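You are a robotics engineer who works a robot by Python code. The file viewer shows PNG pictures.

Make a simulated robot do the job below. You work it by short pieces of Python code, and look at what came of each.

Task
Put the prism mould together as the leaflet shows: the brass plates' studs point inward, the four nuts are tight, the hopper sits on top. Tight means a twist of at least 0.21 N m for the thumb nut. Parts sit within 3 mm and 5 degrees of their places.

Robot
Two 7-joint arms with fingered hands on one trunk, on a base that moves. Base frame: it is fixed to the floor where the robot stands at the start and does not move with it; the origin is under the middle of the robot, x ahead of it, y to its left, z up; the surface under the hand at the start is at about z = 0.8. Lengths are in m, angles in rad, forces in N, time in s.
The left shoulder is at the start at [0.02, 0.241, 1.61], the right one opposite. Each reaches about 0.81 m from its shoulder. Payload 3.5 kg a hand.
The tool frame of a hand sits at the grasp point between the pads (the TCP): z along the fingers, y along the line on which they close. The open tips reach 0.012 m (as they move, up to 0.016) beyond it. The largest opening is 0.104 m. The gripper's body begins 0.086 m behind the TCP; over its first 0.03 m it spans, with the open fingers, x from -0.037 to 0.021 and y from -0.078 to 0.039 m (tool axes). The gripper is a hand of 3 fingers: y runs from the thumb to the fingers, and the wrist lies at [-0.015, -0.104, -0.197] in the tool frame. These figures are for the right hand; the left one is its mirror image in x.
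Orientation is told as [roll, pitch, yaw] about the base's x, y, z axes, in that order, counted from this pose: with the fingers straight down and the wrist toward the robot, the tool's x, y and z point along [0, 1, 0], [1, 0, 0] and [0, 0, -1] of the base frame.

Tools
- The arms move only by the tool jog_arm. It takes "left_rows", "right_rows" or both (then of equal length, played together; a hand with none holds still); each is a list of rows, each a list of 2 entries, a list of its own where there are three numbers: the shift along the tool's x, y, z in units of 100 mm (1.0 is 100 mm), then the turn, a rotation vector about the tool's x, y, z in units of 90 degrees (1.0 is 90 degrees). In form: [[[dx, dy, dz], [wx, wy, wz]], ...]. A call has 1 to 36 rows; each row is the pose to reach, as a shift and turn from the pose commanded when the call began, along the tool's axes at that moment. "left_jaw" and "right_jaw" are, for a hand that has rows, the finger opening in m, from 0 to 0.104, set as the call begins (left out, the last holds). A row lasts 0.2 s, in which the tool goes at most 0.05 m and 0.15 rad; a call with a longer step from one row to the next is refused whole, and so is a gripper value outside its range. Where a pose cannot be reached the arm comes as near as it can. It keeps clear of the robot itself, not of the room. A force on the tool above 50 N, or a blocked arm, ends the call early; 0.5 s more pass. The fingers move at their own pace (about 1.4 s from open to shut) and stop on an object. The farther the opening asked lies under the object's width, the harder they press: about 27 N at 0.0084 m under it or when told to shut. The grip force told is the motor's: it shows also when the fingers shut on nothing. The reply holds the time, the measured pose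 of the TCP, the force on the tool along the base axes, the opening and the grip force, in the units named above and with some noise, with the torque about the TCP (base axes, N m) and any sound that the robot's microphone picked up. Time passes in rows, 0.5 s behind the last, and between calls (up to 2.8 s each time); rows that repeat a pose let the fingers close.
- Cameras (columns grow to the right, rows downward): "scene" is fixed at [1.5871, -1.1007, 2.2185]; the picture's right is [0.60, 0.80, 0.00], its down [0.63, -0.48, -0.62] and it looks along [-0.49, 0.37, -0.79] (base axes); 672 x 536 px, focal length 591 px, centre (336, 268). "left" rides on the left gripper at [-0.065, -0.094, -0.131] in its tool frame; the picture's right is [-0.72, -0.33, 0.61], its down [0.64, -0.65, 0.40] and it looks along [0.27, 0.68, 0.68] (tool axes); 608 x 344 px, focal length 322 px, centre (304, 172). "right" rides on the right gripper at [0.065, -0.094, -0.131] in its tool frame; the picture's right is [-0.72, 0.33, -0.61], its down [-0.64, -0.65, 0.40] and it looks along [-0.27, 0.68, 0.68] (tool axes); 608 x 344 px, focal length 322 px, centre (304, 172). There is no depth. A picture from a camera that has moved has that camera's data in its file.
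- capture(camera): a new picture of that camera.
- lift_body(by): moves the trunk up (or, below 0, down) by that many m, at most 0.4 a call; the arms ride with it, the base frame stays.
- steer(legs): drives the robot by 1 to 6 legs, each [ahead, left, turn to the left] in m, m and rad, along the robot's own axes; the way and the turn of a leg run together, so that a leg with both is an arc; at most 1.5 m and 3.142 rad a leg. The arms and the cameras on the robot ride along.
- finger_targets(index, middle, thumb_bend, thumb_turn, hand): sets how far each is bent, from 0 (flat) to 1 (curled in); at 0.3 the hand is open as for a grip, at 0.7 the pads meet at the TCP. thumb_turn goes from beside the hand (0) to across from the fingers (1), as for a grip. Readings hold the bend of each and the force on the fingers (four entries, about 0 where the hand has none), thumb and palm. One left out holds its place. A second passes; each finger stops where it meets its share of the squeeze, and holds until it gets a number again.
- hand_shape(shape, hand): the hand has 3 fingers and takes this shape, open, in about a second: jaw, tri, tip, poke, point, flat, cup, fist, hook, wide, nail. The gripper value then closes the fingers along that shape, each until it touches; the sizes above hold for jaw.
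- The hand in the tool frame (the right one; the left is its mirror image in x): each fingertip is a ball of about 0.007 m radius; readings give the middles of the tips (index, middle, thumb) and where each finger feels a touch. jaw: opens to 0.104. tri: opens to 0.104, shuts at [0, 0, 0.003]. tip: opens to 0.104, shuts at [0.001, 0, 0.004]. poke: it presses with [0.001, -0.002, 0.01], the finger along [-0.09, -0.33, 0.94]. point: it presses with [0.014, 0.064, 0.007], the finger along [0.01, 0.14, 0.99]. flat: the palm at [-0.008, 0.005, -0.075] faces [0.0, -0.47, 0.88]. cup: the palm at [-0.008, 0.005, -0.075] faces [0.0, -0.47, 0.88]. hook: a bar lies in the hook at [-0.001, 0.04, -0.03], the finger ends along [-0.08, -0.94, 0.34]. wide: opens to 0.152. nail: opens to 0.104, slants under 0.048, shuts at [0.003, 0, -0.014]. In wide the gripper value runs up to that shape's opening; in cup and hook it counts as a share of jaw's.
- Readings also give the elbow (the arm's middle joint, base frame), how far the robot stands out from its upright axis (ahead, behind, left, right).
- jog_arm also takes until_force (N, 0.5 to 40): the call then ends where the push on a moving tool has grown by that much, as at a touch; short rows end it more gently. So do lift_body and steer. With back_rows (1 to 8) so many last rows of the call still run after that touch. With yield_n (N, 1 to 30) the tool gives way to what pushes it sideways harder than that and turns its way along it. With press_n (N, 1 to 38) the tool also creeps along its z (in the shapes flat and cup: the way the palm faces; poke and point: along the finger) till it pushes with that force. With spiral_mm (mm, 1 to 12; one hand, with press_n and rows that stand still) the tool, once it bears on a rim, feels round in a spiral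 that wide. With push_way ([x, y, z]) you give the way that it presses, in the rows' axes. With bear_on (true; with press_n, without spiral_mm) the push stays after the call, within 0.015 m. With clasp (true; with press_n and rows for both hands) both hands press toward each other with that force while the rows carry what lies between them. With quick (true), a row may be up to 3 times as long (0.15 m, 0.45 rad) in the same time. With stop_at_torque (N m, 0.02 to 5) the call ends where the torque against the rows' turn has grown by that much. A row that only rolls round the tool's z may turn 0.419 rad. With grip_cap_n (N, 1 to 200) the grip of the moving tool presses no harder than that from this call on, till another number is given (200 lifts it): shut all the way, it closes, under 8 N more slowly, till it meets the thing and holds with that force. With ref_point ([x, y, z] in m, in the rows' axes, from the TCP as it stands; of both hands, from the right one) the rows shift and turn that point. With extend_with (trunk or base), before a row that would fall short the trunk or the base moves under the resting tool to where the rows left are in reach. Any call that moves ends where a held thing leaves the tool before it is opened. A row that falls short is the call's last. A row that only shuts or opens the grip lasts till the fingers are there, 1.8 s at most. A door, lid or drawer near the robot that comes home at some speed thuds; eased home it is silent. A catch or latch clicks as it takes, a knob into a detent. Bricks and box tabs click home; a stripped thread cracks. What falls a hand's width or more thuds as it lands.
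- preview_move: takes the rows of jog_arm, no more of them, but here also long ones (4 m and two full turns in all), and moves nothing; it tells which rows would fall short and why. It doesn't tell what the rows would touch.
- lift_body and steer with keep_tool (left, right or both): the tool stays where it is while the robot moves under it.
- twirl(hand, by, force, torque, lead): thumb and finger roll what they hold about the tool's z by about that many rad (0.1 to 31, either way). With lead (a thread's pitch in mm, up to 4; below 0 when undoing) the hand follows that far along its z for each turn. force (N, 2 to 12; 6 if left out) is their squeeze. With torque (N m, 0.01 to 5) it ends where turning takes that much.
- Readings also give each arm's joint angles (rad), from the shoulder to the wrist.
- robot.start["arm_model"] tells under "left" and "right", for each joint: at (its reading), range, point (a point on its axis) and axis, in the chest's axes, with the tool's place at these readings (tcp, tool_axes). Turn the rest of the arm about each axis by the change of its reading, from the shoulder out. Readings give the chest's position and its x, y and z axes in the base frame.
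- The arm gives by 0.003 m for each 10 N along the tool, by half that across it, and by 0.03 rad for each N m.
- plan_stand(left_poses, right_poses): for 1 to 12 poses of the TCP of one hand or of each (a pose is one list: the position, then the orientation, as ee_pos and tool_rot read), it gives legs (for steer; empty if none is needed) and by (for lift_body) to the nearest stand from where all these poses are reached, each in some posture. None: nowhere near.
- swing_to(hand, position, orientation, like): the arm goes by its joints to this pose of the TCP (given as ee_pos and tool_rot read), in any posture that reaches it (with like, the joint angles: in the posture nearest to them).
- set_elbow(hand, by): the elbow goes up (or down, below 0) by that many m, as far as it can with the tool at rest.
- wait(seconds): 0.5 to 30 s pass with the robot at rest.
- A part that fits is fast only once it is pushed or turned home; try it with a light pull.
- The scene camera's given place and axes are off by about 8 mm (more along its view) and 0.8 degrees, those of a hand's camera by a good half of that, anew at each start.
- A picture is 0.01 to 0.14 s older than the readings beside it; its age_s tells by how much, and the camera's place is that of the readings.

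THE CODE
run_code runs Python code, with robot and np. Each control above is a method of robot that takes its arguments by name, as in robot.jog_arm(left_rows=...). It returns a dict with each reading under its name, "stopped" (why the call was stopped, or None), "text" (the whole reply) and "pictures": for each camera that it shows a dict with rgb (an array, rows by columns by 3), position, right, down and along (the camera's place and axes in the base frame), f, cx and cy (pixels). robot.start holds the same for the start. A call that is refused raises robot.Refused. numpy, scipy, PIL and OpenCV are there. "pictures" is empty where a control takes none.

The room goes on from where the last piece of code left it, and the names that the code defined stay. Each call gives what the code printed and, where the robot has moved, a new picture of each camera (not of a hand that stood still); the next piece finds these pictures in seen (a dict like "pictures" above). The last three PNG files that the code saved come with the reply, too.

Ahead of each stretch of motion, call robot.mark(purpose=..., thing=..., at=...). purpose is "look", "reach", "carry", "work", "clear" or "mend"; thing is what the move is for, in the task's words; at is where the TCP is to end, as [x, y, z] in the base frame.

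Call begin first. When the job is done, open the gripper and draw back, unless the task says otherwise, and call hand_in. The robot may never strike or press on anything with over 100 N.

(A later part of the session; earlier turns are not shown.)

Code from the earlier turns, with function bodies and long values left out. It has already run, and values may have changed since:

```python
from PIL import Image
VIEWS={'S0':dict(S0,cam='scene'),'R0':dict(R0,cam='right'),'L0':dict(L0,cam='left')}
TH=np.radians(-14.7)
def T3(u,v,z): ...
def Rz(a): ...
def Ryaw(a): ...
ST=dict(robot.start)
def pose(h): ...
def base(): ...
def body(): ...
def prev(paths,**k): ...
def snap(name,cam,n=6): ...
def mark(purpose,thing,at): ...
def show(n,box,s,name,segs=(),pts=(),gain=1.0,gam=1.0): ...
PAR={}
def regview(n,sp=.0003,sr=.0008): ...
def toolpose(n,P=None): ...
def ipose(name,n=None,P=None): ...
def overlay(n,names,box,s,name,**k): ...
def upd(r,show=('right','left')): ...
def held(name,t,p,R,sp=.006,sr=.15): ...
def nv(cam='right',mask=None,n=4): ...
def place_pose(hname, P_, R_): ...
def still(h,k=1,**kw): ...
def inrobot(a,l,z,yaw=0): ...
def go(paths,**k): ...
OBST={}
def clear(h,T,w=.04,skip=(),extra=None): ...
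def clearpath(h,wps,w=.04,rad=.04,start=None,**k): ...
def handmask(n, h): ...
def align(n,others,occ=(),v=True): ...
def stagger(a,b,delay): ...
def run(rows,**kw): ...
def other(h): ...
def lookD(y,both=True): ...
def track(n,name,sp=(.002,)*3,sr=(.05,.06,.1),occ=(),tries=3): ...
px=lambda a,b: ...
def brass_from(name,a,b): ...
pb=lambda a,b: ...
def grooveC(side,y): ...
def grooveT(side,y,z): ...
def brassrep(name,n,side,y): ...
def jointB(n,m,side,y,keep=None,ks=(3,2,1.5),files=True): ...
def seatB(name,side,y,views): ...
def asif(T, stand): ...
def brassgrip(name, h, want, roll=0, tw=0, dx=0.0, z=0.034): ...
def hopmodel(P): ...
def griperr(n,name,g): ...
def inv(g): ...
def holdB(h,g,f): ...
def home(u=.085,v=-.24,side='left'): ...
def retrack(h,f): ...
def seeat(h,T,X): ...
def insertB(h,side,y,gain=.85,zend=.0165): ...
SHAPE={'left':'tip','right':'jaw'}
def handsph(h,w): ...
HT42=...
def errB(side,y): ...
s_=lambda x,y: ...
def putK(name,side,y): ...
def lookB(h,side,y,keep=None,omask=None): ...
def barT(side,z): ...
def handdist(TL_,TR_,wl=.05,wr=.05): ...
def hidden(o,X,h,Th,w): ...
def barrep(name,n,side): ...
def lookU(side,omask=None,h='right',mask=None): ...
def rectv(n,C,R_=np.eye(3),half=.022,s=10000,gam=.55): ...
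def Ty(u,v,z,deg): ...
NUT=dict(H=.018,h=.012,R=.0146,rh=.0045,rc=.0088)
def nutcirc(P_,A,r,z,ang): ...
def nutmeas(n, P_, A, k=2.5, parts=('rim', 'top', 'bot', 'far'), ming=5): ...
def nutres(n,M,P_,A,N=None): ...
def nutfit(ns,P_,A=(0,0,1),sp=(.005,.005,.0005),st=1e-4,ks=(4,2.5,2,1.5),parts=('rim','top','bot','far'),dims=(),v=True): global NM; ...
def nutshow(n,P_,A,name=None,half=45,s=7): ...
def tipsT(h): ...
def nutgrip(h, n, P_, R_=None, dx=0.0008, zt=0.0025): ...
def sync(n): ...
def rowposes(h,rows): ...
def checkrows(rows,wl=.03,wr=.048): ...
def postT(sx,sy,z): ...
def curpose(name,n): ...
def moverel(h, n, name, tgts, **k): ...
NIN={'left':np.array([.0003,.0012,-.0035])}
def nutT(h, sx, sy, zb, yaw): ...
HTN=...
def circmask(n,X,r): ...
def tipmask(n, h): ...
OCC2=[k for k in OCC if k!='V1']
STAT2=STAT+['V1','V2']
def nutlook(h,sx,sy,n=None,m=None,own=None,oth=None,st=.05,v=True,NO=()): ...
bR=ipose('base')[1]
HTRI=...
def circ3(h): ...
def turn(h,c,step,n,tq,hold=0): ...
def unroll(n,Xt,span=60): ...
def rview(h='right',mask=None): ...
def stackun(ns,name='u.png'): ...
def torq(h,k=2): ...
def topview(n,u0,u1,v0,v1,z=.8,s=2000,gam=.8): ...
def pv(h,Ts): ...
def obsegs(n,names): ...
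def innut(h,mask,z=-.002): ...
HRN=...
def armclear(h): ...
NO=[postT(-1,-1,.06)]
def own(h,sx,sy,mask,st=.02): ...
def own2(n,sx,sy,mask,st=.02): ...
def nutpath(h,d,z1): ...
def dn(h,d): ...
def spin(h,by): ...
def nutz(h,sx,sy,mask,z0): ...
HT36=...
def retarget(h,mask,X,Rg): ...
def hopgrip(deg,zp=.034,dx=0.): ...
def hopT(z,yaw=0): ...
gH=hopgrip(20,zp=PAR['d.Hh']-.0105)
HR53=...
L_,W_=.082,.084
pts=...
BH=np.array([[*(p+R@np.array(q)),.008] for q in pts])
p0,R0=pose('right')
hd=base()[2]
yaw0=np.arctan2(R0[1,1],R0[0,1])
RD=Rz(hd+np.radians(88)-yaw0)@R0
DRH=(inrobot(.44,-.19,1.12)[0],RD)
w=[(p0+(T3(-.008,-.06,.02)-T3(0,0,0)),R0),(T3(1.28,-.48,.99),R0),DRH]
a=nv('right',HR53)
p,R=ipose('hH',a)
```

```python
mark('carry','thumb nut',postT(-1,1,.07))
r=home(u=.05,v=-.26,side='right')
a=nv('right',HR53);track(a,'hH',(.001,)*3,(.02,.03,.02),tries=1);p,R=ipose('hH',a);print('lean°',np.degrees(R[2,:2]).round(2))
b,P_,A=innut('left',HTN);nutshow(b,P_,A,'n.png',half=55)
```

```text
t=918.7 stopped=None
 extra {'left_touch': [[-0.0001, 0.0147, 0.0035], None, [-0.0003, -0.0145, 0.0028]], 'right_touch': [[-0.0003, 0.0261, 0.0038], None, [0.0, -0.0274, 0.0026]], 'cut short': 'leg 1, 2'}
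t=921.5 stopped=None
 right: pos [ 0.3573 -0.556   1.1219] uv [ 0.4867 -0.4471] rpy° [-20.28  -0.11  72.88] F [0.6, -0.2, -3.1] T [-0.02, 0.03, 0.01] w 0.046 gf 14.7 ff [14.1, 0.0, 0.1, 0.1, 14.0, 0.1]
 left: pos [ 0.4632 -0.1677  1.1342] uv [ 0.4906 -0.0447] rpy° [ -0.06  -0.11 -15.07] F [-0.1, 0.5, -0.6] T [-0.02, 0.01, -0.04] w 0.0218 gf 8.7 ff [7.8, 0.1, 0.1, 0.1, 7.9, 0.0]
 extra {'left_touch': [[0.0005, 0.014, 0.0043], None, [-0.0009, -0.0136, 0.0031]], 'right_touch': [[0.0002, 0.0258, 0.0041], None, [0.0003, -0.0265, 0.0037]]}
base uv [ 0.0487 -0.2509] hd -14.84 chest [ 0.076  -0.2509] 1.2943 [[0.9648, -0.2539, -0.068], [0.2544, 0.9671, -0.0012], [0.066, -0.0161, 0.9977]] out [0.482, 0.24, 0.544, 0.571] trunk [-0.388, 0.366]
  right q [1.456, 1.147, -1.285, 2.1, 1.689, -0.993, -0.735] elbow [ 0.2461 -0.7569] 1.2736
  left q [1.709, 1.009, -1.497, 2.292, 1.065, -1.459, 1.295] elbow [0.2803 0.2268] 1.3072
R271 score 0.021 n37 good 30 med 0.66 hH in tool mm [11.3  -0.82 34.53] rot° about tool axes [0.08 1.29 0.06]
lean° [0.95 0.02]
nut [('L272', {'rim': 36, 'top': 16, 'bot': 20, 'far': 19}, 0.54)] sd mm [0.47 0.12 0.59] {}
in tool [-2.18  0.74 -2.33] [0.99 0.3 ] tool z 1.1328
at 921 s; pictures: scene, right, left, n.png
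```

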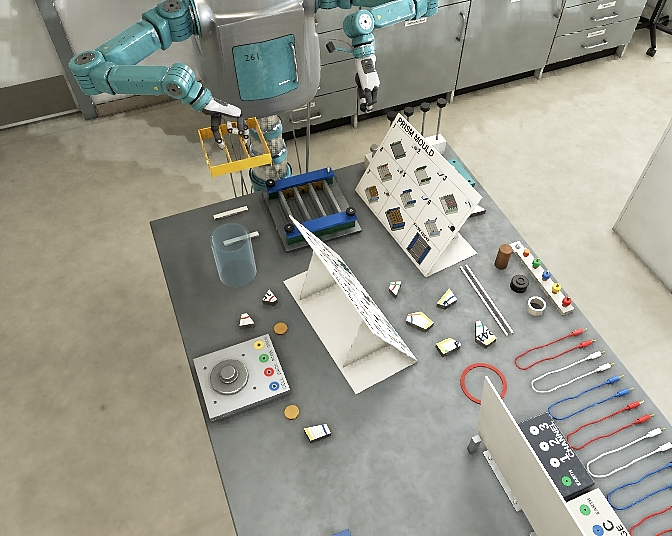

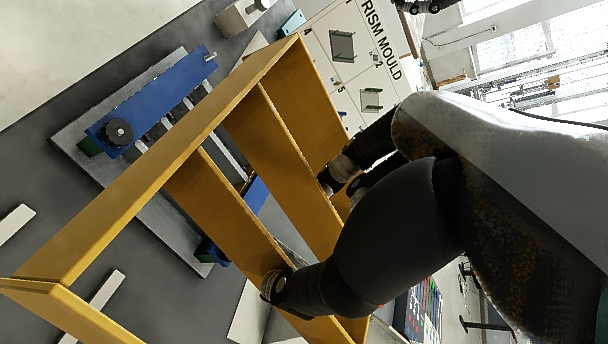

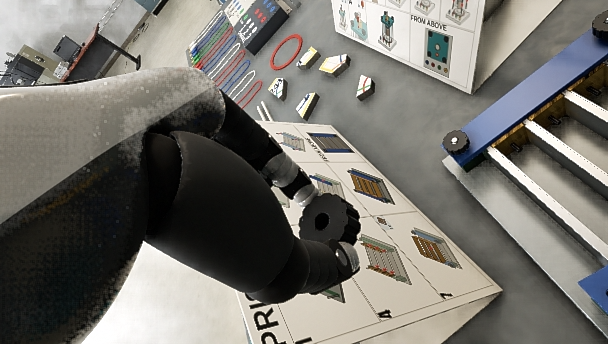

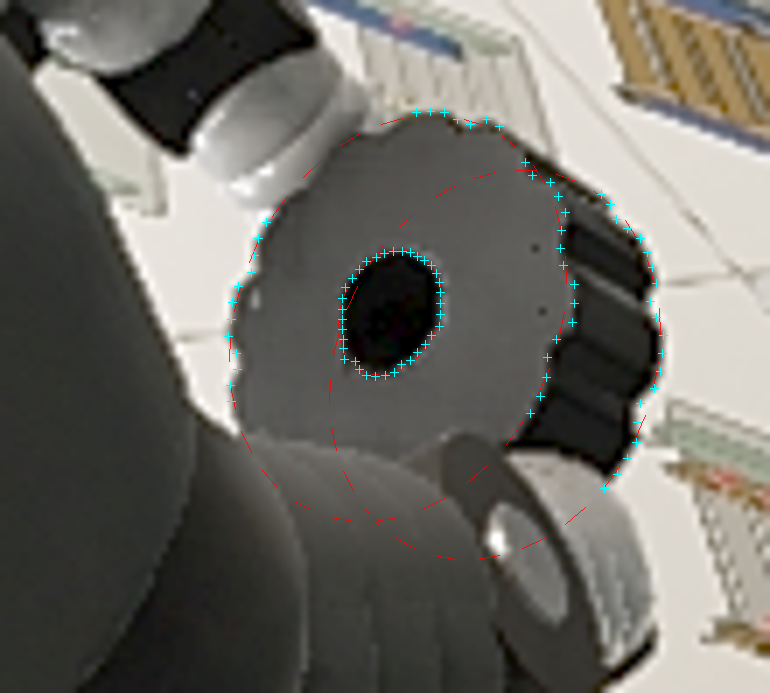

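```python
NIN['left']=np.array([-.0022,.0009,-.0022])
TL=nutT('left',-1,1,.0765,-12)
w=[(T3(.44,-.135,1.04),TL[1]),(TL[0]+[0,0,.05],TL[1]),TL];print(clearpath('left',w,.03,rad=.06))
def hopdist(TLp):
    S=handsph('left',.03);XA=TLp[0]+S[:,:3]@TLp[1].T;p,R=pose('right');XB=p+BH[:,:3]@R.T;return (np.linalg.norm(XA[:,None]-XB[None],axis=2)-S[:,3][:,None]-.008).min()
print([round(hopdist(T),3) for T in w],[round(handdist(T,pose('right'),.03,.05),3) for T in w])
r=go({'left':w},rad=.06);body();print(armclear('left'))
def own(h,sx,sy,mask,st=.02):
    n=nv(h,mask,4);tp,tR=toolpose(n);X=tp+tR@NIN[h];hm=handmask(n,other(h))+[q for Y in NO for q in circmask(n,Y,.016)]
    VIEWS[n]['mask']=mask+hm+circmask(n,X-[0,0,.007],.016);align(n,STAT2,OCC2,v=True);VIEWS[n]['mask']=mask;tp,tR=toolpose(n)
    P_,A=nutfit([n],tp+tR@NIN[h],-tR[:,2],sp=(.002,.002,.0003),st=st,ks=(3,2,1.5,1.5))
    bR=ipose('base')[1];d=lambda Y:(bR.T@(Y-postT(sx,sy,0))*1000).round(2)
    print(h,'top off post',d(P_),'underside',d(P_-A*NUT['H']),'lean°',np.degrees((bR.T@A)[:2]).round(2),'| in tool',(tR.T@(P_-tp)*1000).round(2));return n,P_,A,d(P_-A*NUT['H'])
NO=[postT(-1,-1,.06),postT(1,-1,.06),postT(1,1,.06)]
b,PL_,AL_,dL=own('left',-1,1,HTN);overlay(b,STAT2,(200,0,608,344),3,'b.png',gam=.55)
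dL,I1=own2(b,-1,1,HTN);I1.save('n.png')
```

```text
[(0.0176, 'post-11', 0), (0.031, 'bar-1', 0), (0.0424, 'wall-1', 0), (0.1255, 'leaf1', 10)]
[np.float64(0.176), np.float64(0.164), np.float64(0.171)] [np.float64(0.231), np.float64(0.236), np.float64(0.252)]
t=924.3 stopped=None
 left: pos [ 0.3817 -0.2531  0.9051] uv [ 0.4334 -0.148 ] rpy° [ -0.06   0.06 -26.64] F [0.3, 0.5, -0.5] T [0.01, 0.04, 0.0] w 0.0223 gf 9.3 ff [8.0, 0.1, 0.1, 0.1, 8.0, 0.0]
 extra {'left_touch': [[0.0005, 0.0144, 0.0037], None, [-0.0006, -0.0142, 0.0028]], 'right_touch': [[-0.0003, 0.0261, 0.0047], None, [0.0003, -0.0271, 0.0038]], "left joints allow a turn about the tool's z of": [1.047, -1.571]}
base uv [ 0.0487 -0.251 ] hd -14.84 chest [ 0.0759 -0.2521] 1.2926 [[0.9648, -0.2538, -0.0687], [0.2544, 0.9671, 0.0001], [0.0664, -0.0176, 0.9976]] out [0.45, 0.24, 0.477, 0.573] trunk [-0.388, 0.366]
  right q [1.457, 1.147, -1.285, 2.1, 1.691, -0.995, -0.735] elbow [ 0.2448 -0.7574] 1.2719
  left q [1.216, 0.686, -1.845, 2.185, 0.312, -1.292, 1.58] elbow [0.3233 0.1589] 1.1808
[(0.1021, 'knob0', 24), (0.1086, 'leaf1', 0), (0.1178, 'knob1', 25)]
L273:base n8 med0.67 out2 | L273:W1 n4 med1.10 out0 | L273:W2 n3 med3.19 out2 | L273:P1 n8 med0.51 out1 | L273:P2 n11 med0.36 out2 | L273:P3 n10 med0.39 out0 | L273:P4 n5 med0.66 out0 | L273:V1 n6 med1.42 out1 | L273:V2 n8 med2.44 out4
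nut [('L273', {'rim': 34, 'top': 17, 'bot': 18, 'far': 17}, 0.56)] sd mm [0.23 0.06 0.27] {}
left top off post [-0.18 -1.85 94.56] underside [-0.35 -1.94 76.56] lean° [0.53 0.3 ] | in tool [-1.69  1.18 -2.21]
L273:base n11 med0.78 out2 | L273:W1 n4 med1.12 out1 | L273:W2 n3 med3.18 out2 | L273:P1 n8 med0.49 out1 | L273:P2 n11 med0.29 out2 | L273:P3 n10 med0.37 out0 | L273:P4 n5 med0.64 out0 | L273:V1 n6 med1.37 out1 | L273:V2 n9 med0.94 out4
L273:base n11 med0.77 out2 | L273:W1 n4 med1.11 out1 | L273:W2 n3 med3.19 out2 | L273:P1 n8 med0.49 out1 | L273:P2 n11 med0.29 out2 | L273:P3 n10 med0.37 out0 | L273:P4 n5 med0.63 out0 | L273:V1 n6 med1.39 out1 | L273:V2 n9 med0.92 out4
left top [-0.17 -1.85 94.57] underside [-0.34 -1.95 76.57]
at 924 s; pictures: scene, left, b.png, n.png
```

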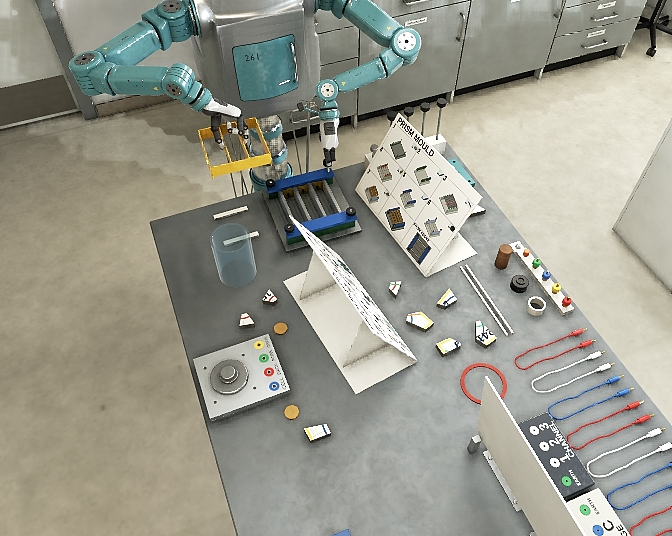

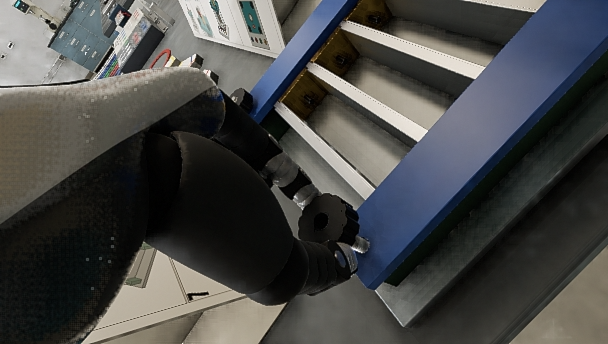

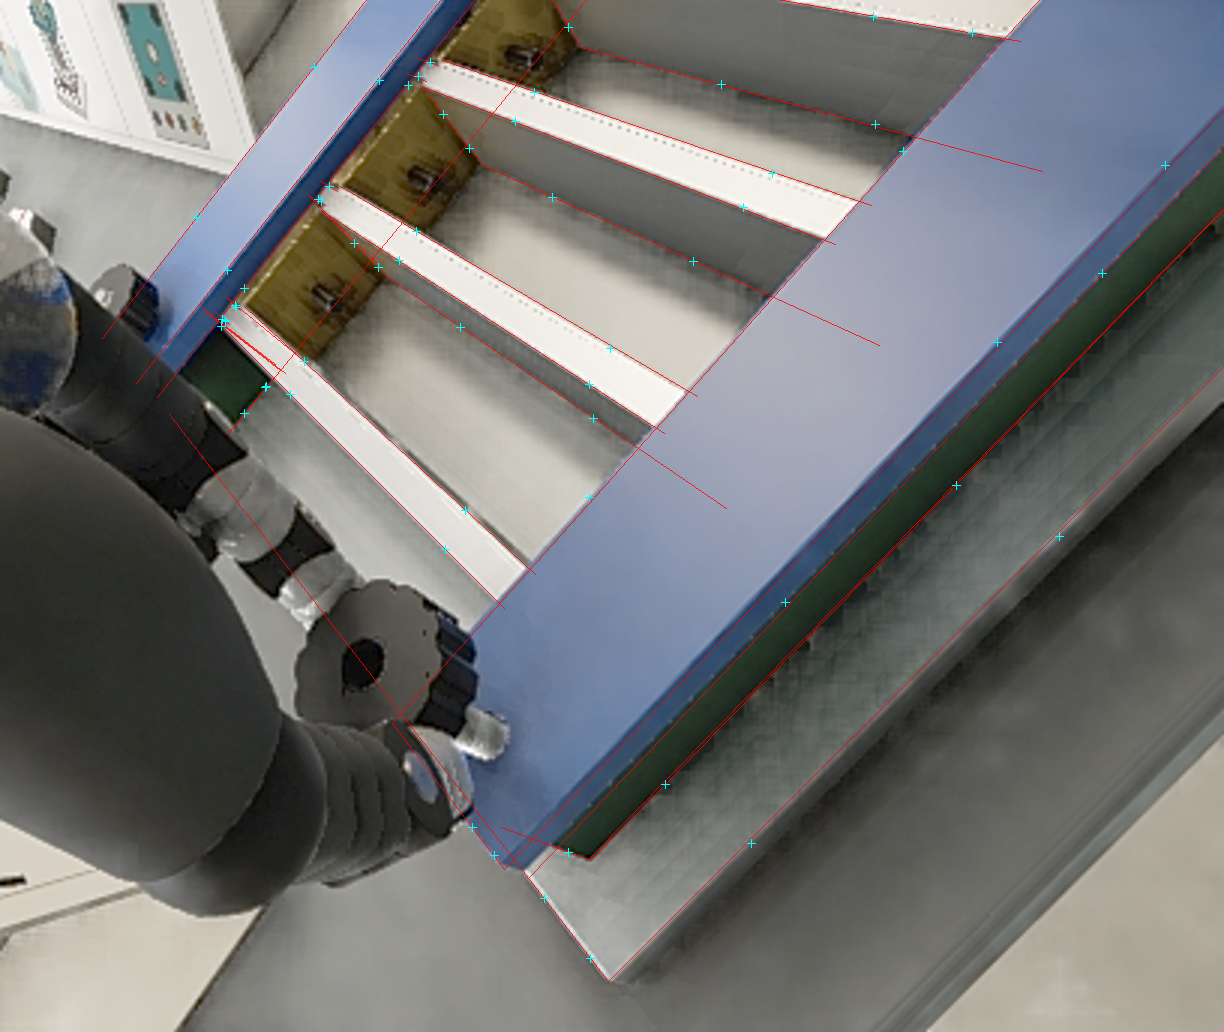

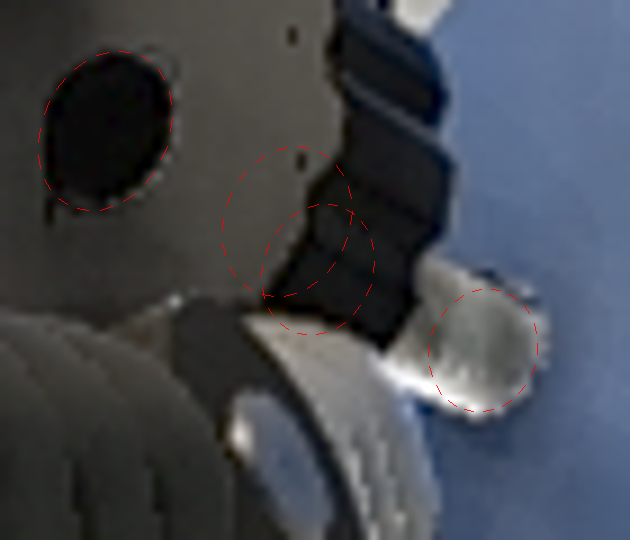

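```python
mark('work','thumb nut',nutpath('left',dL,50.3)[-1][0])
r=go({'left':nutpath('left',dL+[0,.2,0],54)},v=.0012,rad=.0005,ramp=1,check=False,until_force=2.5)
b,PL_,AL_,dL=own('left',-1,1,HTN);nutshow(b,PL_,AL_,'n.png',half=55)
```

```text
t=927.2 stopped=stopped in row 12 (right hand): the held thing left the tool; the commanded pose is now the measured one
 left: pos [ 0.3814 -0.2511  0.8958] uv [ 0.4326 -0.1461] rpy° [ -0.06  -0.06 -26.64] F [1.9, -1.0, 1.6] T [0.03, 0.09, 0.02] w 0.0171 gf 8.8 ff [0.1, 0.1, 0.0, 0.1, 0.3, 0.0]
 extra {"left joints allow a turn about the tool's z of": [1.047, -1.745], 'heard': 'thud', 'stopped in row 12 (right hand)': 'the held thing left the tool; the commanded pose is now the measured one'}
Traceback (most recent call last):
  File "code261", line 3, in <module>
    r=go({'left':nutpath('left',dL+[0,.2,0],54)},v=.0012,rad=.0005,ramp=1,check=False,until_force=2.5)
  File "code43", line 5, in go
    if r.get('stopped') and not (('until_force' in k and 'changed by as much' in r['stopped']) or 'stop_at_torque' in k): raise RuntimeError(r['stopped'])
                                                                                                                          ^^^^^^^^^^^^^^^^^^^^^^^^^^^^^^^^
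RuntimeError: stopped in row 12 (right hand): the held thing left the tool; the commanded pose is now the measured one
at 927 s; pictures: scene, right, left
```

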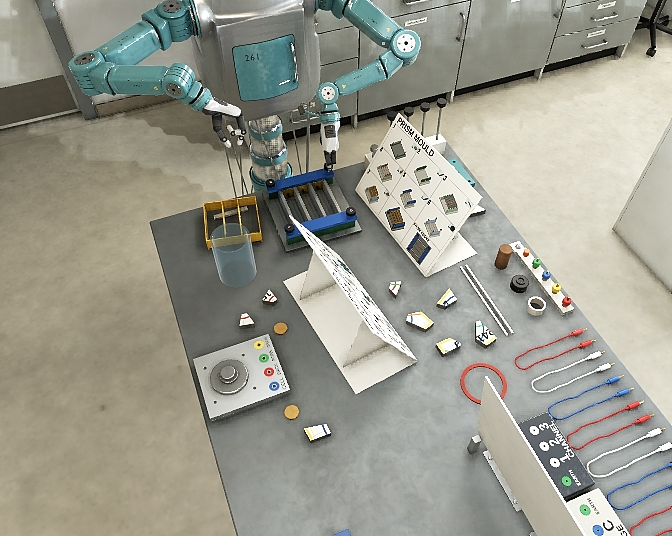

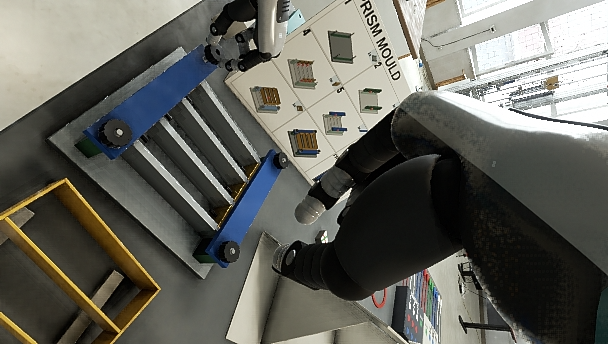

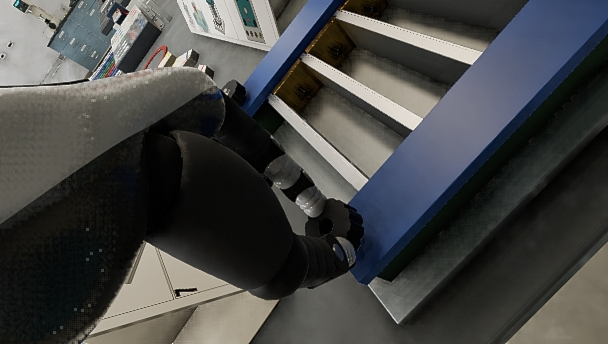

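```python
for k in ST:
    if k.startswith(('left_','right_')) and 'joint' not in k:print(k,ST[k])
snap('S4','scene',8);regview('S4')
a=nv('right',HRN,6);b=nv('left',HTN,6)
W=Image.new('RGB',(1600,800));W.paste(show('S3',(180,160,380,360),4,None,gam=.8),(0,0));W.paste(show('S4',(180,160,380,360),4,None,gam=.8),(800,0));W.save('s.png')
show(a,(0,0,330,344),3.2,'a.png',gam=.6);show(b,(250,150,420,320),6,'b.png',gam=.5)
```

```text
left_ee_pos [0.3814, -0.2511, 0.8958]
left_tool_rot [-0.001, -0.001, -0.465]
left_wrist_force [1.9, -1.0, 1.6]
left_torque [0.03, 0.09, 0.02]
left_grip_width 0.0171
left_finger_force 8.8
left_shape tip
left_bend [0.65, 1.0, 0.63, 1.0]
left_finger forces [0.1, 0.1, 0.0, 0.1, 0.3, 0.0]
left_fingertips [[-0.0008, 0.013, 0.0029], [0.0078, -0.0022, -0.059], [0.0008, -0.0132, 0.0019]]
left_elbow [0.3489, 0.0734, 1.177]
right_ee_pos [0.358, -0.5566, 1.1235]
right_tool_rot [-0.354, -0.004, 1.272]
right_wrist_force [0.5, 0.7, 0.2]
right_torque [0.0, -0.02, 0.01]
right_grip_width 0.0129
right_finger_force 0.0
right_shape tip
right_bend [0.63, 0.93, 0.64, 1.0]
right_finger forces [0.0, 0.0, 0.0, 0.0, 0.1, 0.0]
right_fingertips [[0.0013, 0.0147, 0.0039], [-0.008, -0.0046, -0.0464], [-0.0001, -0.0155, 0.0032]]
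right_elbow [0.0439, -0.7946, 1.2713]
left_mean force [-0.18, 0.2, -0.18]
right_mean force [-0.35, 0.27, 0.08]
right_touch [[-0.0003, 0.0261, 0.0047], None, [0.0003, -0.0271, 0.0038]]
left_touch [[0.0005, 0.0144, 0.0037], None, [-0.0006, -0.0142, 0.0028]]
at 927 s; pictures: s.png, a.png, b.png
```

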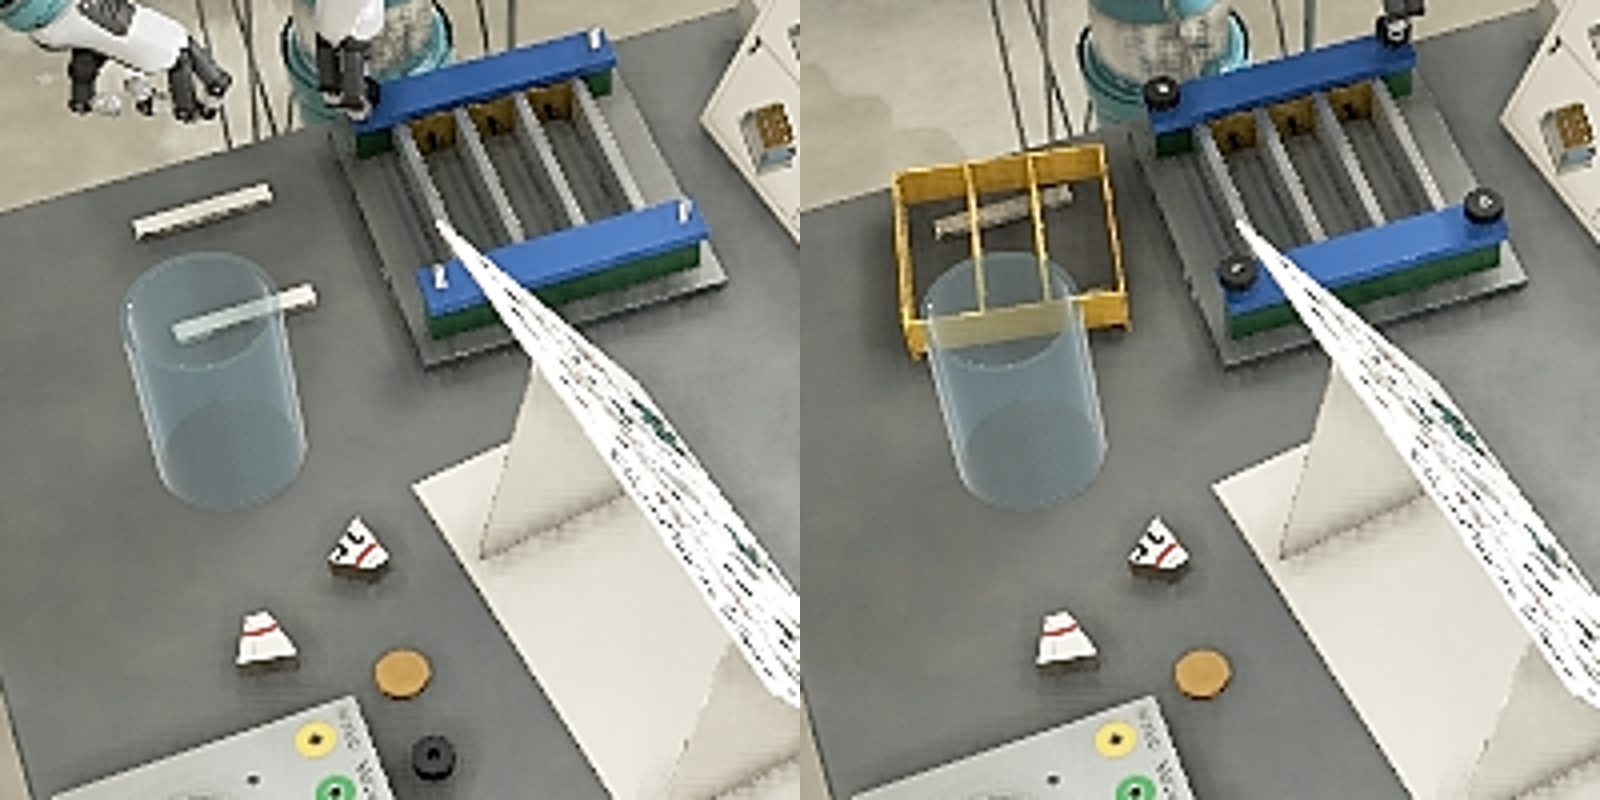

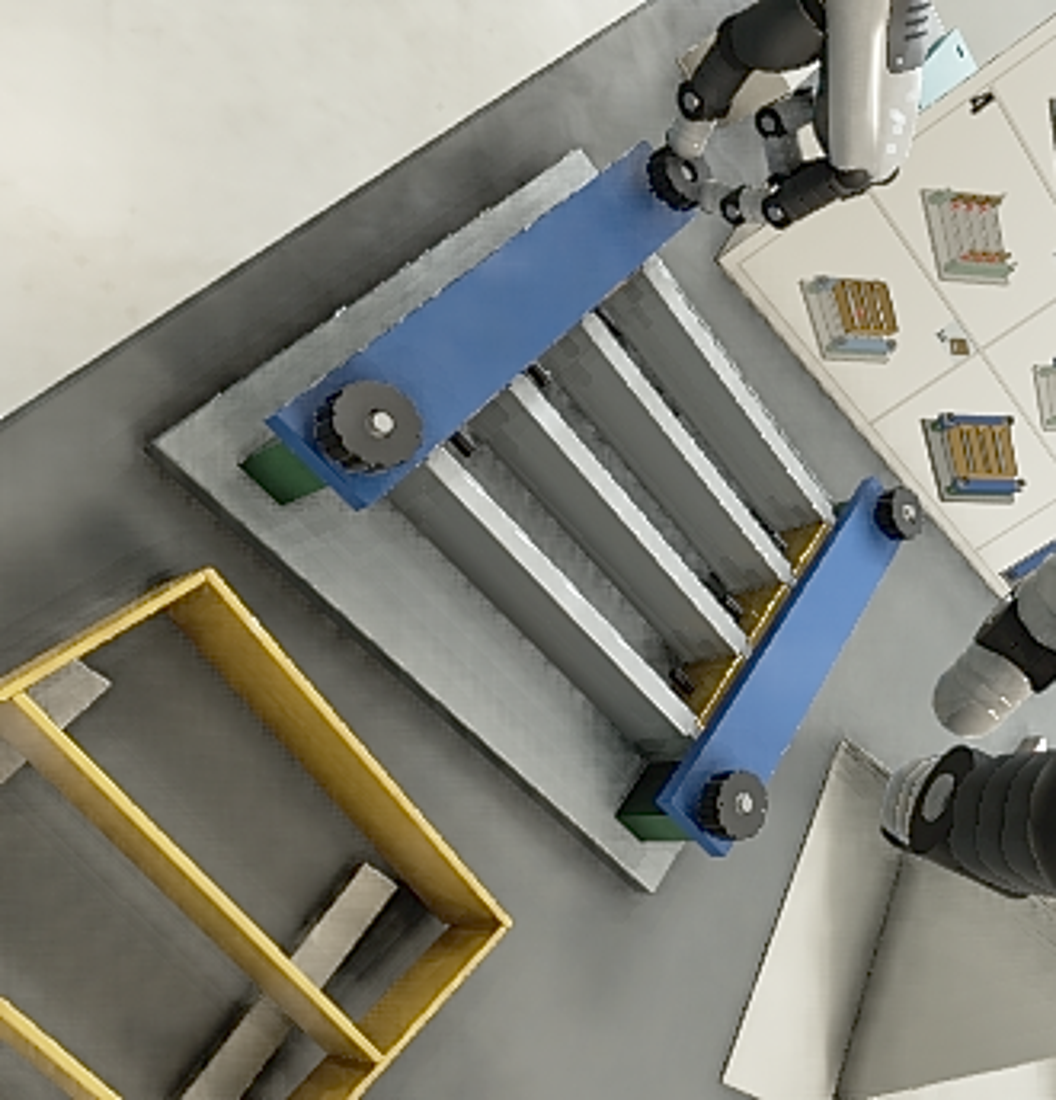

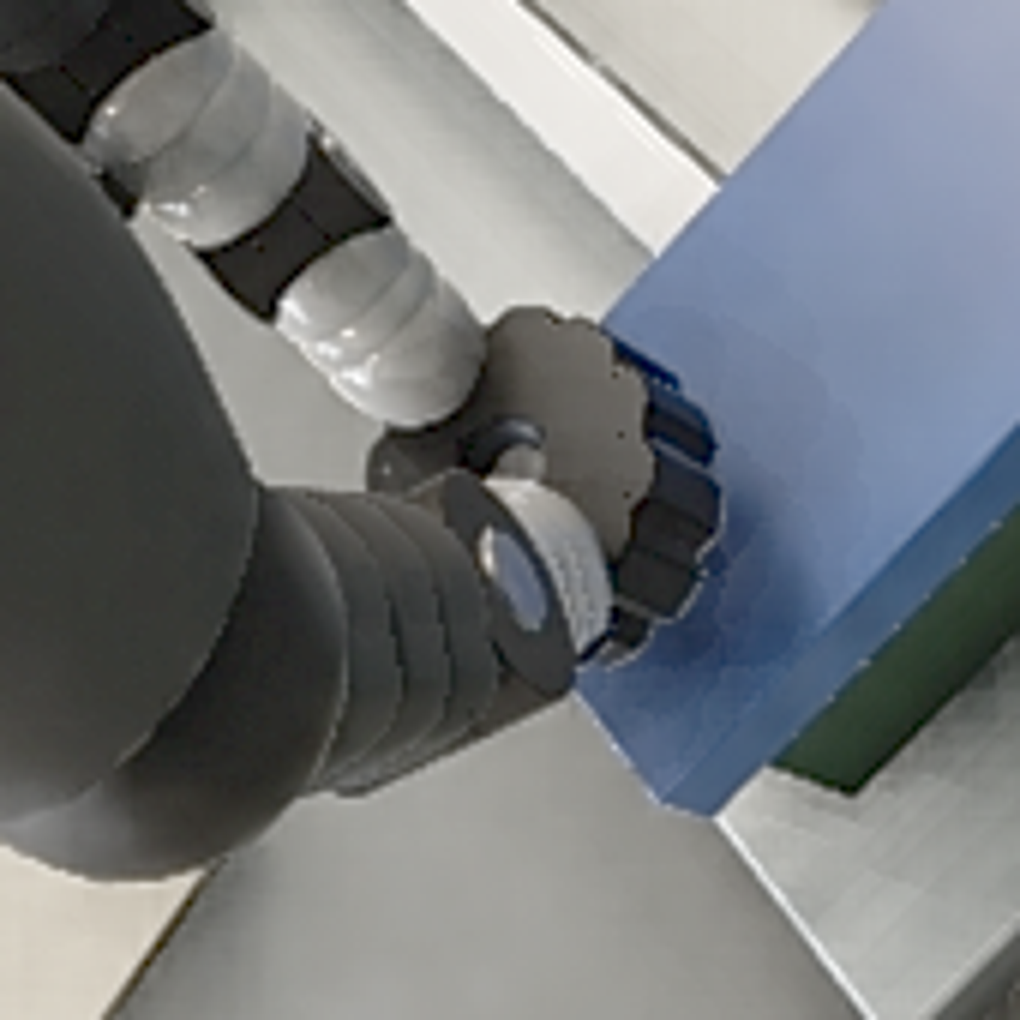

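```python
HT17=[[(292,230),(322,230),(330,226),(345,232),(354,248),(347,268),(310,285),(272,300),(250,298),(145,245),(97,344),(0,344),(0,82),(195,64),(226,88),(305,168),(333,205),(328,220),(312,223),(292,222)]]
X=postT(-1,1,.0734);VIEWS[b]['mask']=HT17+circmask(b,X-[0,0,.006],.016)+[q for Y in NO for q in circmask(b,Y,.016)];align(b,STAT2,OCC2,v=False);VIEWS[b]['mask']=HT17
P_,A=nutfit([b],X,sp=(.0003,.0003,.003),st=.03,parts=('top','bot','far'));tp,tR=toolpose(b);print((bR.T@(P_-postT(-1,1,0))*1000).round(2),np.degrees(A[:2]).round(1),'in tool',(tR.T@(P_-tp)*1000).round(2))
p0,R0=pose('left');Tg=(p0+(P_-tp)-R0@np.array([0,.001,-.002]),R0);print((Tg[0]-p0)*1000)
mark('mend','thumb nut',Tg[0])
r=go({'left':[(p0+[0,0,.002],R0)]},v=.002,ramp=1,hold=2,left_jaw=.044,check=False)
r=go({'left':[Tg]},v=.005,until_force=3,check=False)
b,P_,A=nutz('left',-1,1,HT42,.0734);nutshow(b,P_,A,'n.png',half=55)
```

```text
nut [('L275', {'top': 17, 'bot': 23, 'far': 12}, 0.46)] sd mm [0.29 0.12 0.45] {}
[ 0.08  0.16 73.02] [ 0.4 -0.2] in tool [-1.84  0.61  8.03]
[ -1.1531  -1.5033 -10.0277]
t=928.8 stopped=None
 left: pos [ 0.3824 -0.251   0.8965] uv [ 0.4336 -0.1457] rpy° [ -0.06   0.06 -26.64] F [0.5, -0.1, -0.3] T [0.02, -0.04, -0.01] w 0.0446 gf 0.1 ff [0.0, 0.1, 0.0, 0.0, 0.1, 0.1]
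 extra {'left_mean force': [0.1, -0.1, 0.15], 'right_mean force': [-0.1, -0.22, 0.1], "left joints allow a turn about the tool's z of": [1.047, -1.571]}
t=929.9 stopped=None
 left: pos [ 0.3799 -0.2515  0.8863] uv [ 0.4313 -0.1469] rpy° [ -0.06   0.06 -26.64] F [-0.4, 0.8, -0.3] T [0.0, 0.0, 0.02] w 0.0446 gf 0.0 ff [0.0, 0.0, 0.0, 0.1, 0.0, 0.0]
 extra {"left joints allow a turn about the tool's z of": [1.047, -1.745]}
left nut top [ 0.18  0.1  72.82] in tool [0.28 2.44 0.12]
at 930 s; pictures: scene, right, left, n.png
```

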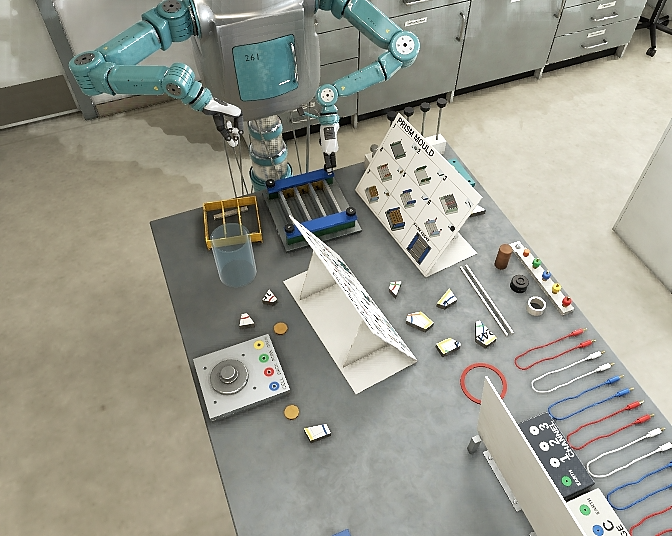

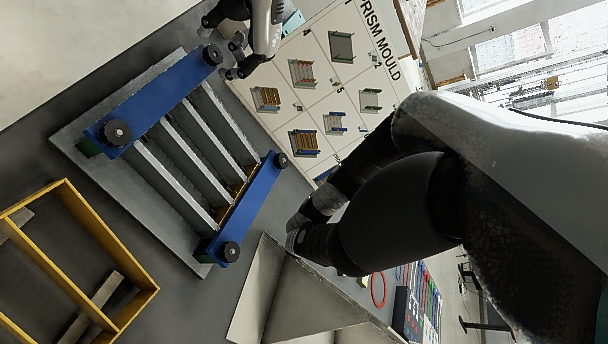

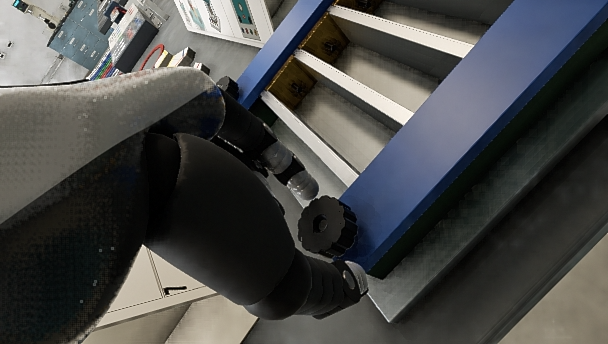

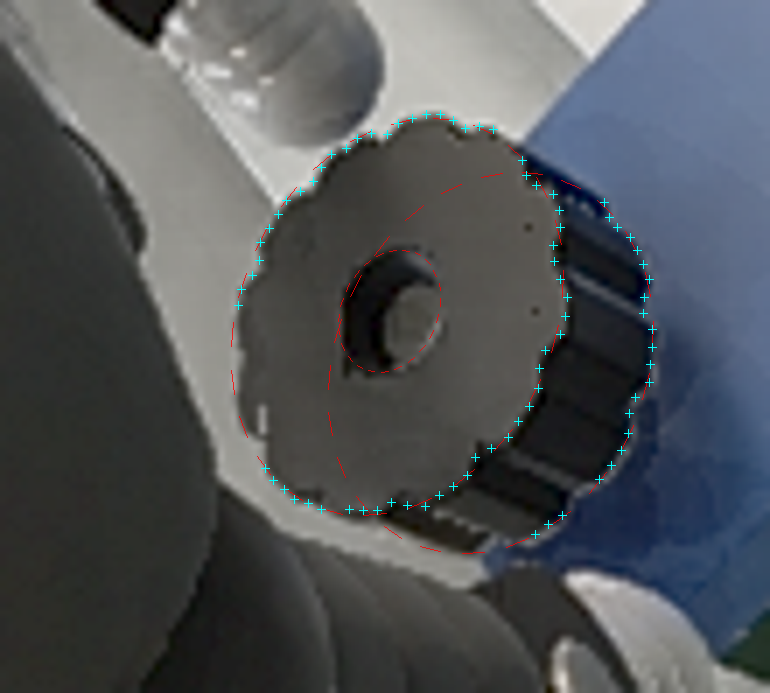

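```python
p0,R0=pose('left');r=go({'left':[(p0+R0@np.array([0,.0012,.002]),R0)]},v=.002,ramp=1,check=False)
mark('work','thumb nut',pose('left')[0]-[0,0,.005])
r=spin('left',24)
b,P_,A=nutz('left',-1,1,HT36,.0690);nutshow(b,P_,A,'n.png',half=55)
```

```text
t=930.7 stopped=None
 left: pos [ 0.3807 -0.252   0.8821] uv [ 0.4322 -0.1471] rpy° [ -0.06   0.06 -26.64] F [0.3, 0.9, 0.1] T [0.0, -0.05, 0.02] w 0.0446 gf 0.0 ff [0.0, 0.1, 0.0, 0.0, 0.0, 0.0]
 extra {"left joints allow a turn about the tool's z of": [1.047, -1.745]}
t=990.7 stopped=the twist at the wrist rose to the torque asked for
 left: pos [ 0.3816 -0.2524  0.8795] uv [ 0.4332 -0.1473] rpy° [ -0.06   0.06 -26.64] F [-1.0, 0.7, 0.9] T [-0.01, 0.02, -0.01] w 0.03 gf 0.1 ff [0.0, 0.0, 0.0, 0.1, 0.1, 0.1]
 extra {'left_mean force': [-0.12, -0.14, 0.08], 'right_mean force': [-0.08, 0.06, -0.05], 'fingers rolled': 20.316, 'strokes': 29}
left nut top [ 0.06  0.05 67.78] in tool [ 0.4   0.98 -2.87]
at 991 s; pictures: scene, left, n.png
```

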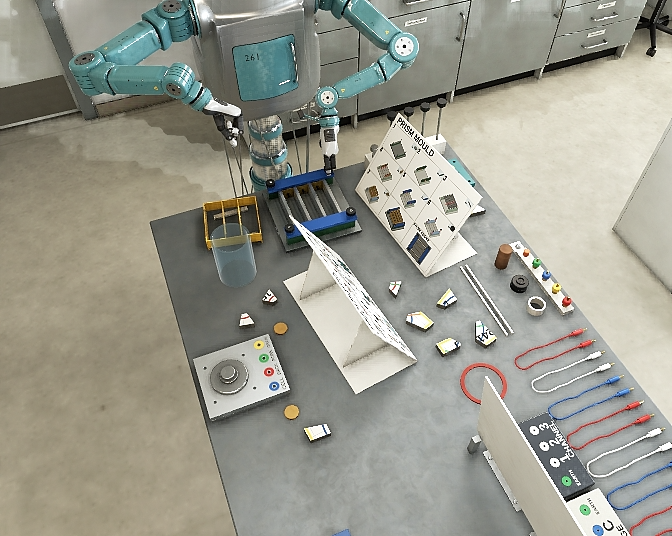

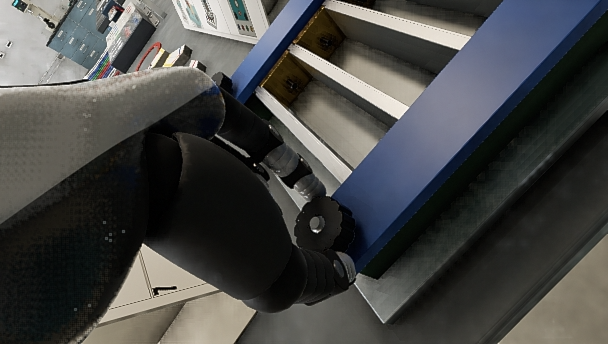

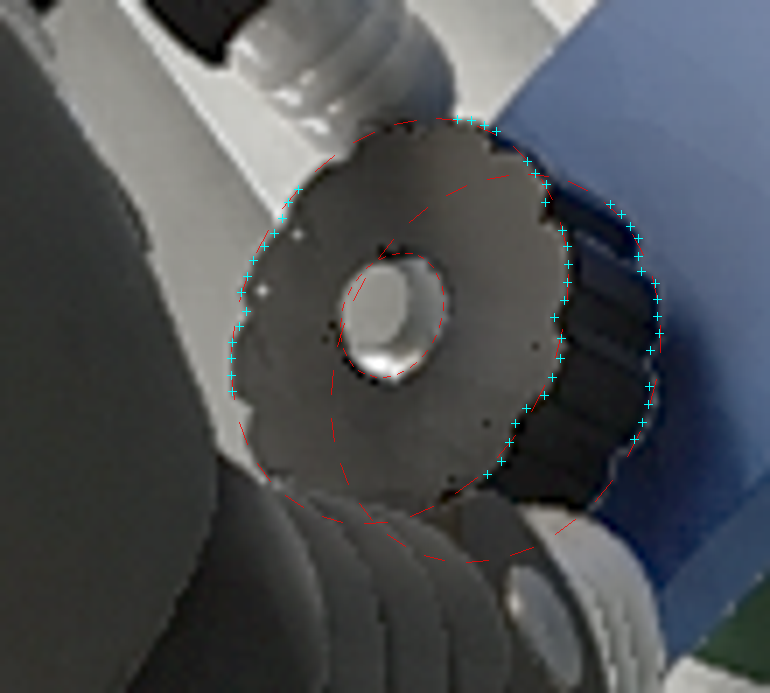

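```python
XL=postT(-1,1,.0681);RgL=Ryaw(TH+np.radians(8));SHAPE['left']='jaw'
UL=(XL+[0,0,.021],RgL);print(clear('left',UL,.104,skip=('post','bar','wall')),clear('left',(XL,Ryaw(TH+np.radians(-45))),.03,skip=('post','bar','wall')))
pL,RL=pose('left')
mark('reach','thumb nut',XL)
r=go({'left':[(pL+[0,0,.012],RL),UL]},v=.009,w=.1,rad=.005)
r=upd(robot.hand_shape(shape='tri',hand='left'),[])
n=nv('left',HTRI,4);VIEWS[n]['mask']=HTRI+circmask(n,XL-[0,0,.006],.016)+[q for Y in NO for q in circmask(n,Y,.016)];align(n,STAT2,OCC2,v=False);tp,tR=toolpose(n);print('nut in tool',(tR.T@(XL-tp)*1000).round(2))
p0,R0=pose('left');TgL=(p0+(XL-tp)-RgL@np.array([.0022,.0005,-.002]),RgL)
r=go({'left':[TgL]},v=.006,hold=1,left_jaw=.044,until_force=4)
r=still('left',4,left_jaw=0,grip_cap_n=24);cL,rl=circ3('left');print(cL,rl)
```

```text
[(0.0816, 'leaf1', 1), (0.1059, 'leaffoot', 1), (0.1175, 'nut11', 3)] [(0.0996, 'leaf1', 1), (0.1013, 'knob0', 17), (0.1133, 'leaffoot', 1)]
t=992.7 stopped=None
 left: pos [ 0.3807 -0.2524  0.9015] uv [ 0.4323 -0.1475] rpy° [-0.29  0.06 -6.88] F [0.5, 0.1, 0.7] T [-0.04, 0.01, 0.03] w 0.031 gf 0.0 ff [0.0, 0.1, 0.1, 0.0, 0.1, 0.0]
 extra {"left joints allow a turn about the tool's z of": [1.396, -1.222]}
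t=993.6 stopped=None
nut in tool [ 0.58  1.63 20.21]
t=995.3 stopped=None
 left: pos [ 0.3834 -0.2541  0.8799] uv [ 0.4353 -0.1485] rpy° [-0.11  0.06 -6.47] F [0.5, -1.0, 0.7] T [-0.02, 0.04, 0.01] w 0.0452 gf 0.1 ff [0.0, 0.1, 0.1, 0.0, 0.0, 0.0]
 extra {"left joints allow a turn about the tool's z of": [1.396, -1.396]}
t=997.3 stopped=None
 left: pos [ 0.3832 -0.2541  0.8796] uv [ 0.4351 -0.1485] rpy° [-0.11 -0.06 -6.3 ] F [0.1, 0.3, -0.3] T [0.02, -0.03, 0.06] w 0.019 gf 24.1 ff [9.4, 10.9, 0.0, 0.0, 19.8, 0.1]
 extra {'left_mean force': [-0.15, -0.05, 0.07], 'left_touch': [[-0.0076, 0.0097, 0.0027], [0.0065, 0.0122, 0.0036], [0.0007, -0.015, 0.0031]], 'right_mean force': [-0.24, -0.13, 0.08], "left joints allow a turn about the tool's z of": [1.396, -1.396]}
[ 0.0016 -0.001 ] 0.014060915928853895
at 997 s; pictures: scene, left
```

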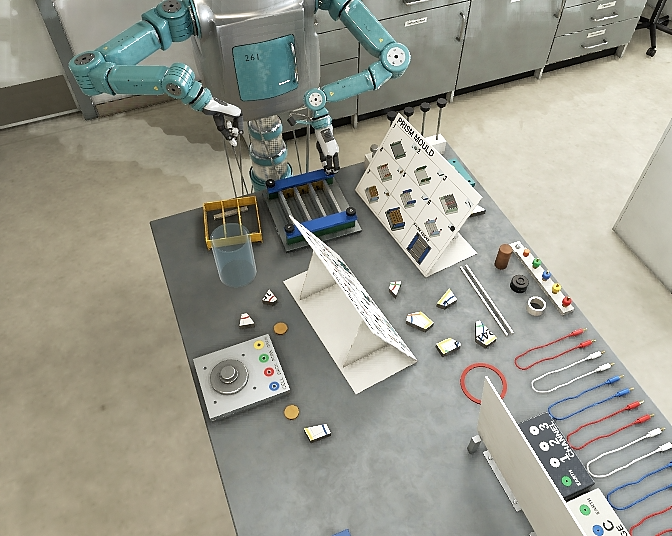

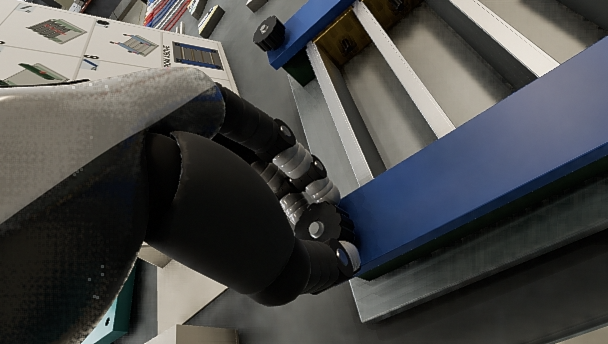

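```python
mark('work','thumb nut',pose('left')[0])
r=turn('left',np.array([.0017,-.001]),.022,36,.26);print(armclear('left'))
torq('left',1)
```

```text
t=1005.0 stopped=None
 left: pos [ 0.3788 -0.26    0.8807] uv [ 0.4324 -0.1554] rpy° [ -0.11  -0.46 -52.43] F [-0.6, -11.5, 1.0] T [-0.07, 0.0, -0.09] w 0.0018 gf 24.6 ff [0.0, 12.7, 0.0, 0.0, 0.0, 0.0]
 extra {'left_touch': [None, [0.0099, 0.0093, 0.005], None], "left joints allow a turn about the tool's z of": [0.698, -2.094]}
turned 0.805 tips [[-0.0076, 0.0015, 0.0032], [0.0097, 0.0098, 0.0051], [-0.013, 0.0009, -0.0009]] []
[(0.0843, 'knob0', 22), (0.103, 'leaf1', 23), (0.1055, 'rod0', 22)]
t=1005.5 stopped=None
 extra {'left_mean force': [-0.87, -11.85, 0.05], 'left_touch': [None, [0.0099, 0.0088, 0.0043], None], 'right_mean force': [-0.21, -0.48, 0.11]}
torque z [-0.08] mean force [-0.87, -11.85, 0.05]
at 1006 s; pictures: scene, left
```

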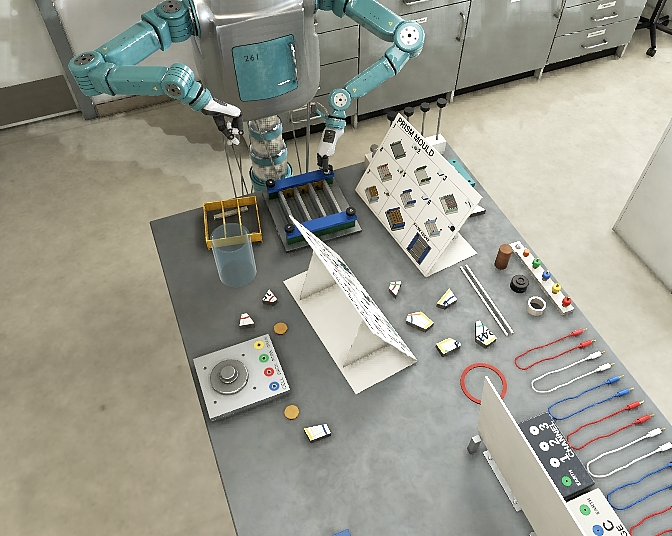

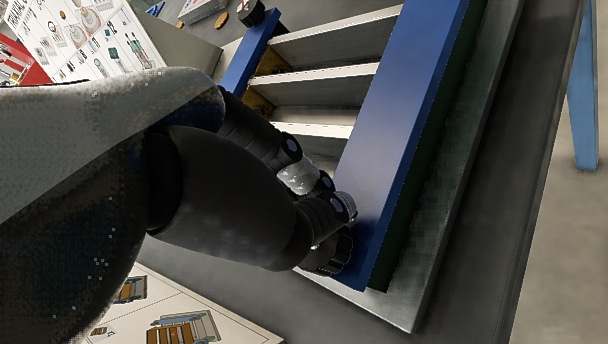

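```python
mark('mend','thumb nut',XL)
r=still('left',3,left_jaw=.056);print(ST['left_fingertips'])
n=nv('left',HTRI+HT42,4);VIEWS[n]['mask']=HTRI+HT42+circmask(n,XL-[0,0,.006],.018)+[q for Y in NO for q in circmask(n,Y,.016)];align(n,STAT2,OCC2,v=True);tp,tR=toolpose(n);print('nut in tool',(tR.T@(XL-tp)*1000).round(2),[round(PAR[f'v.{n}.{i}'],4) for i in range(6)])
show(n,(200,100,450,344),4,'b.png',gam=.5)
```

```text
t=1007.7 stopped=None
 left: pos [ 0.3785 -0.2594  0.8804] uv [ 0.4319 -0.1549] rpy° [ -0.17  -0.4  -52.25] F [-0.2, -0.9, 0.3] T [-0.01, 0.0, 0.02] w 0.0563 gf 0.0 ff [0.0, 0.1, 0.1, 0.1, 0.0, 0.0]
 extra {'left_mean force': [1.4, -3.36, -0.59], 'right_mean force': [0.03, 0.16, 0.01], "left joints allow a turn about the tool's z of": [0.698, -2.094]}
[[-0.0081, 0.0351, 0.0046], [0.009, 0.0363, 0.0039], [-0.0007, -0.0355, 0.0029]]
L279:base n6 med0.55 out2 | L279:W1 n1 med1.58 out0 | L279:W2 n3 med1.51 out1 | L279:P1 n3 med2.16 out0 | L279:P2 n6 med1.01 out1 | L279:P3 n10 med0.56 out1 | L279:P4 n10 med0.57 out0 | L279:V1 n8 med1.29 out0 | L279:V2 n6 med2.16 out2
nut in tool [ 5.96 -3.22 -1.74] [-0.0018, 0.0013, -0.0008, -0.0023, -0.0052, -0.0003]
at 1008 s; pictures: scene, left, b.png
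```

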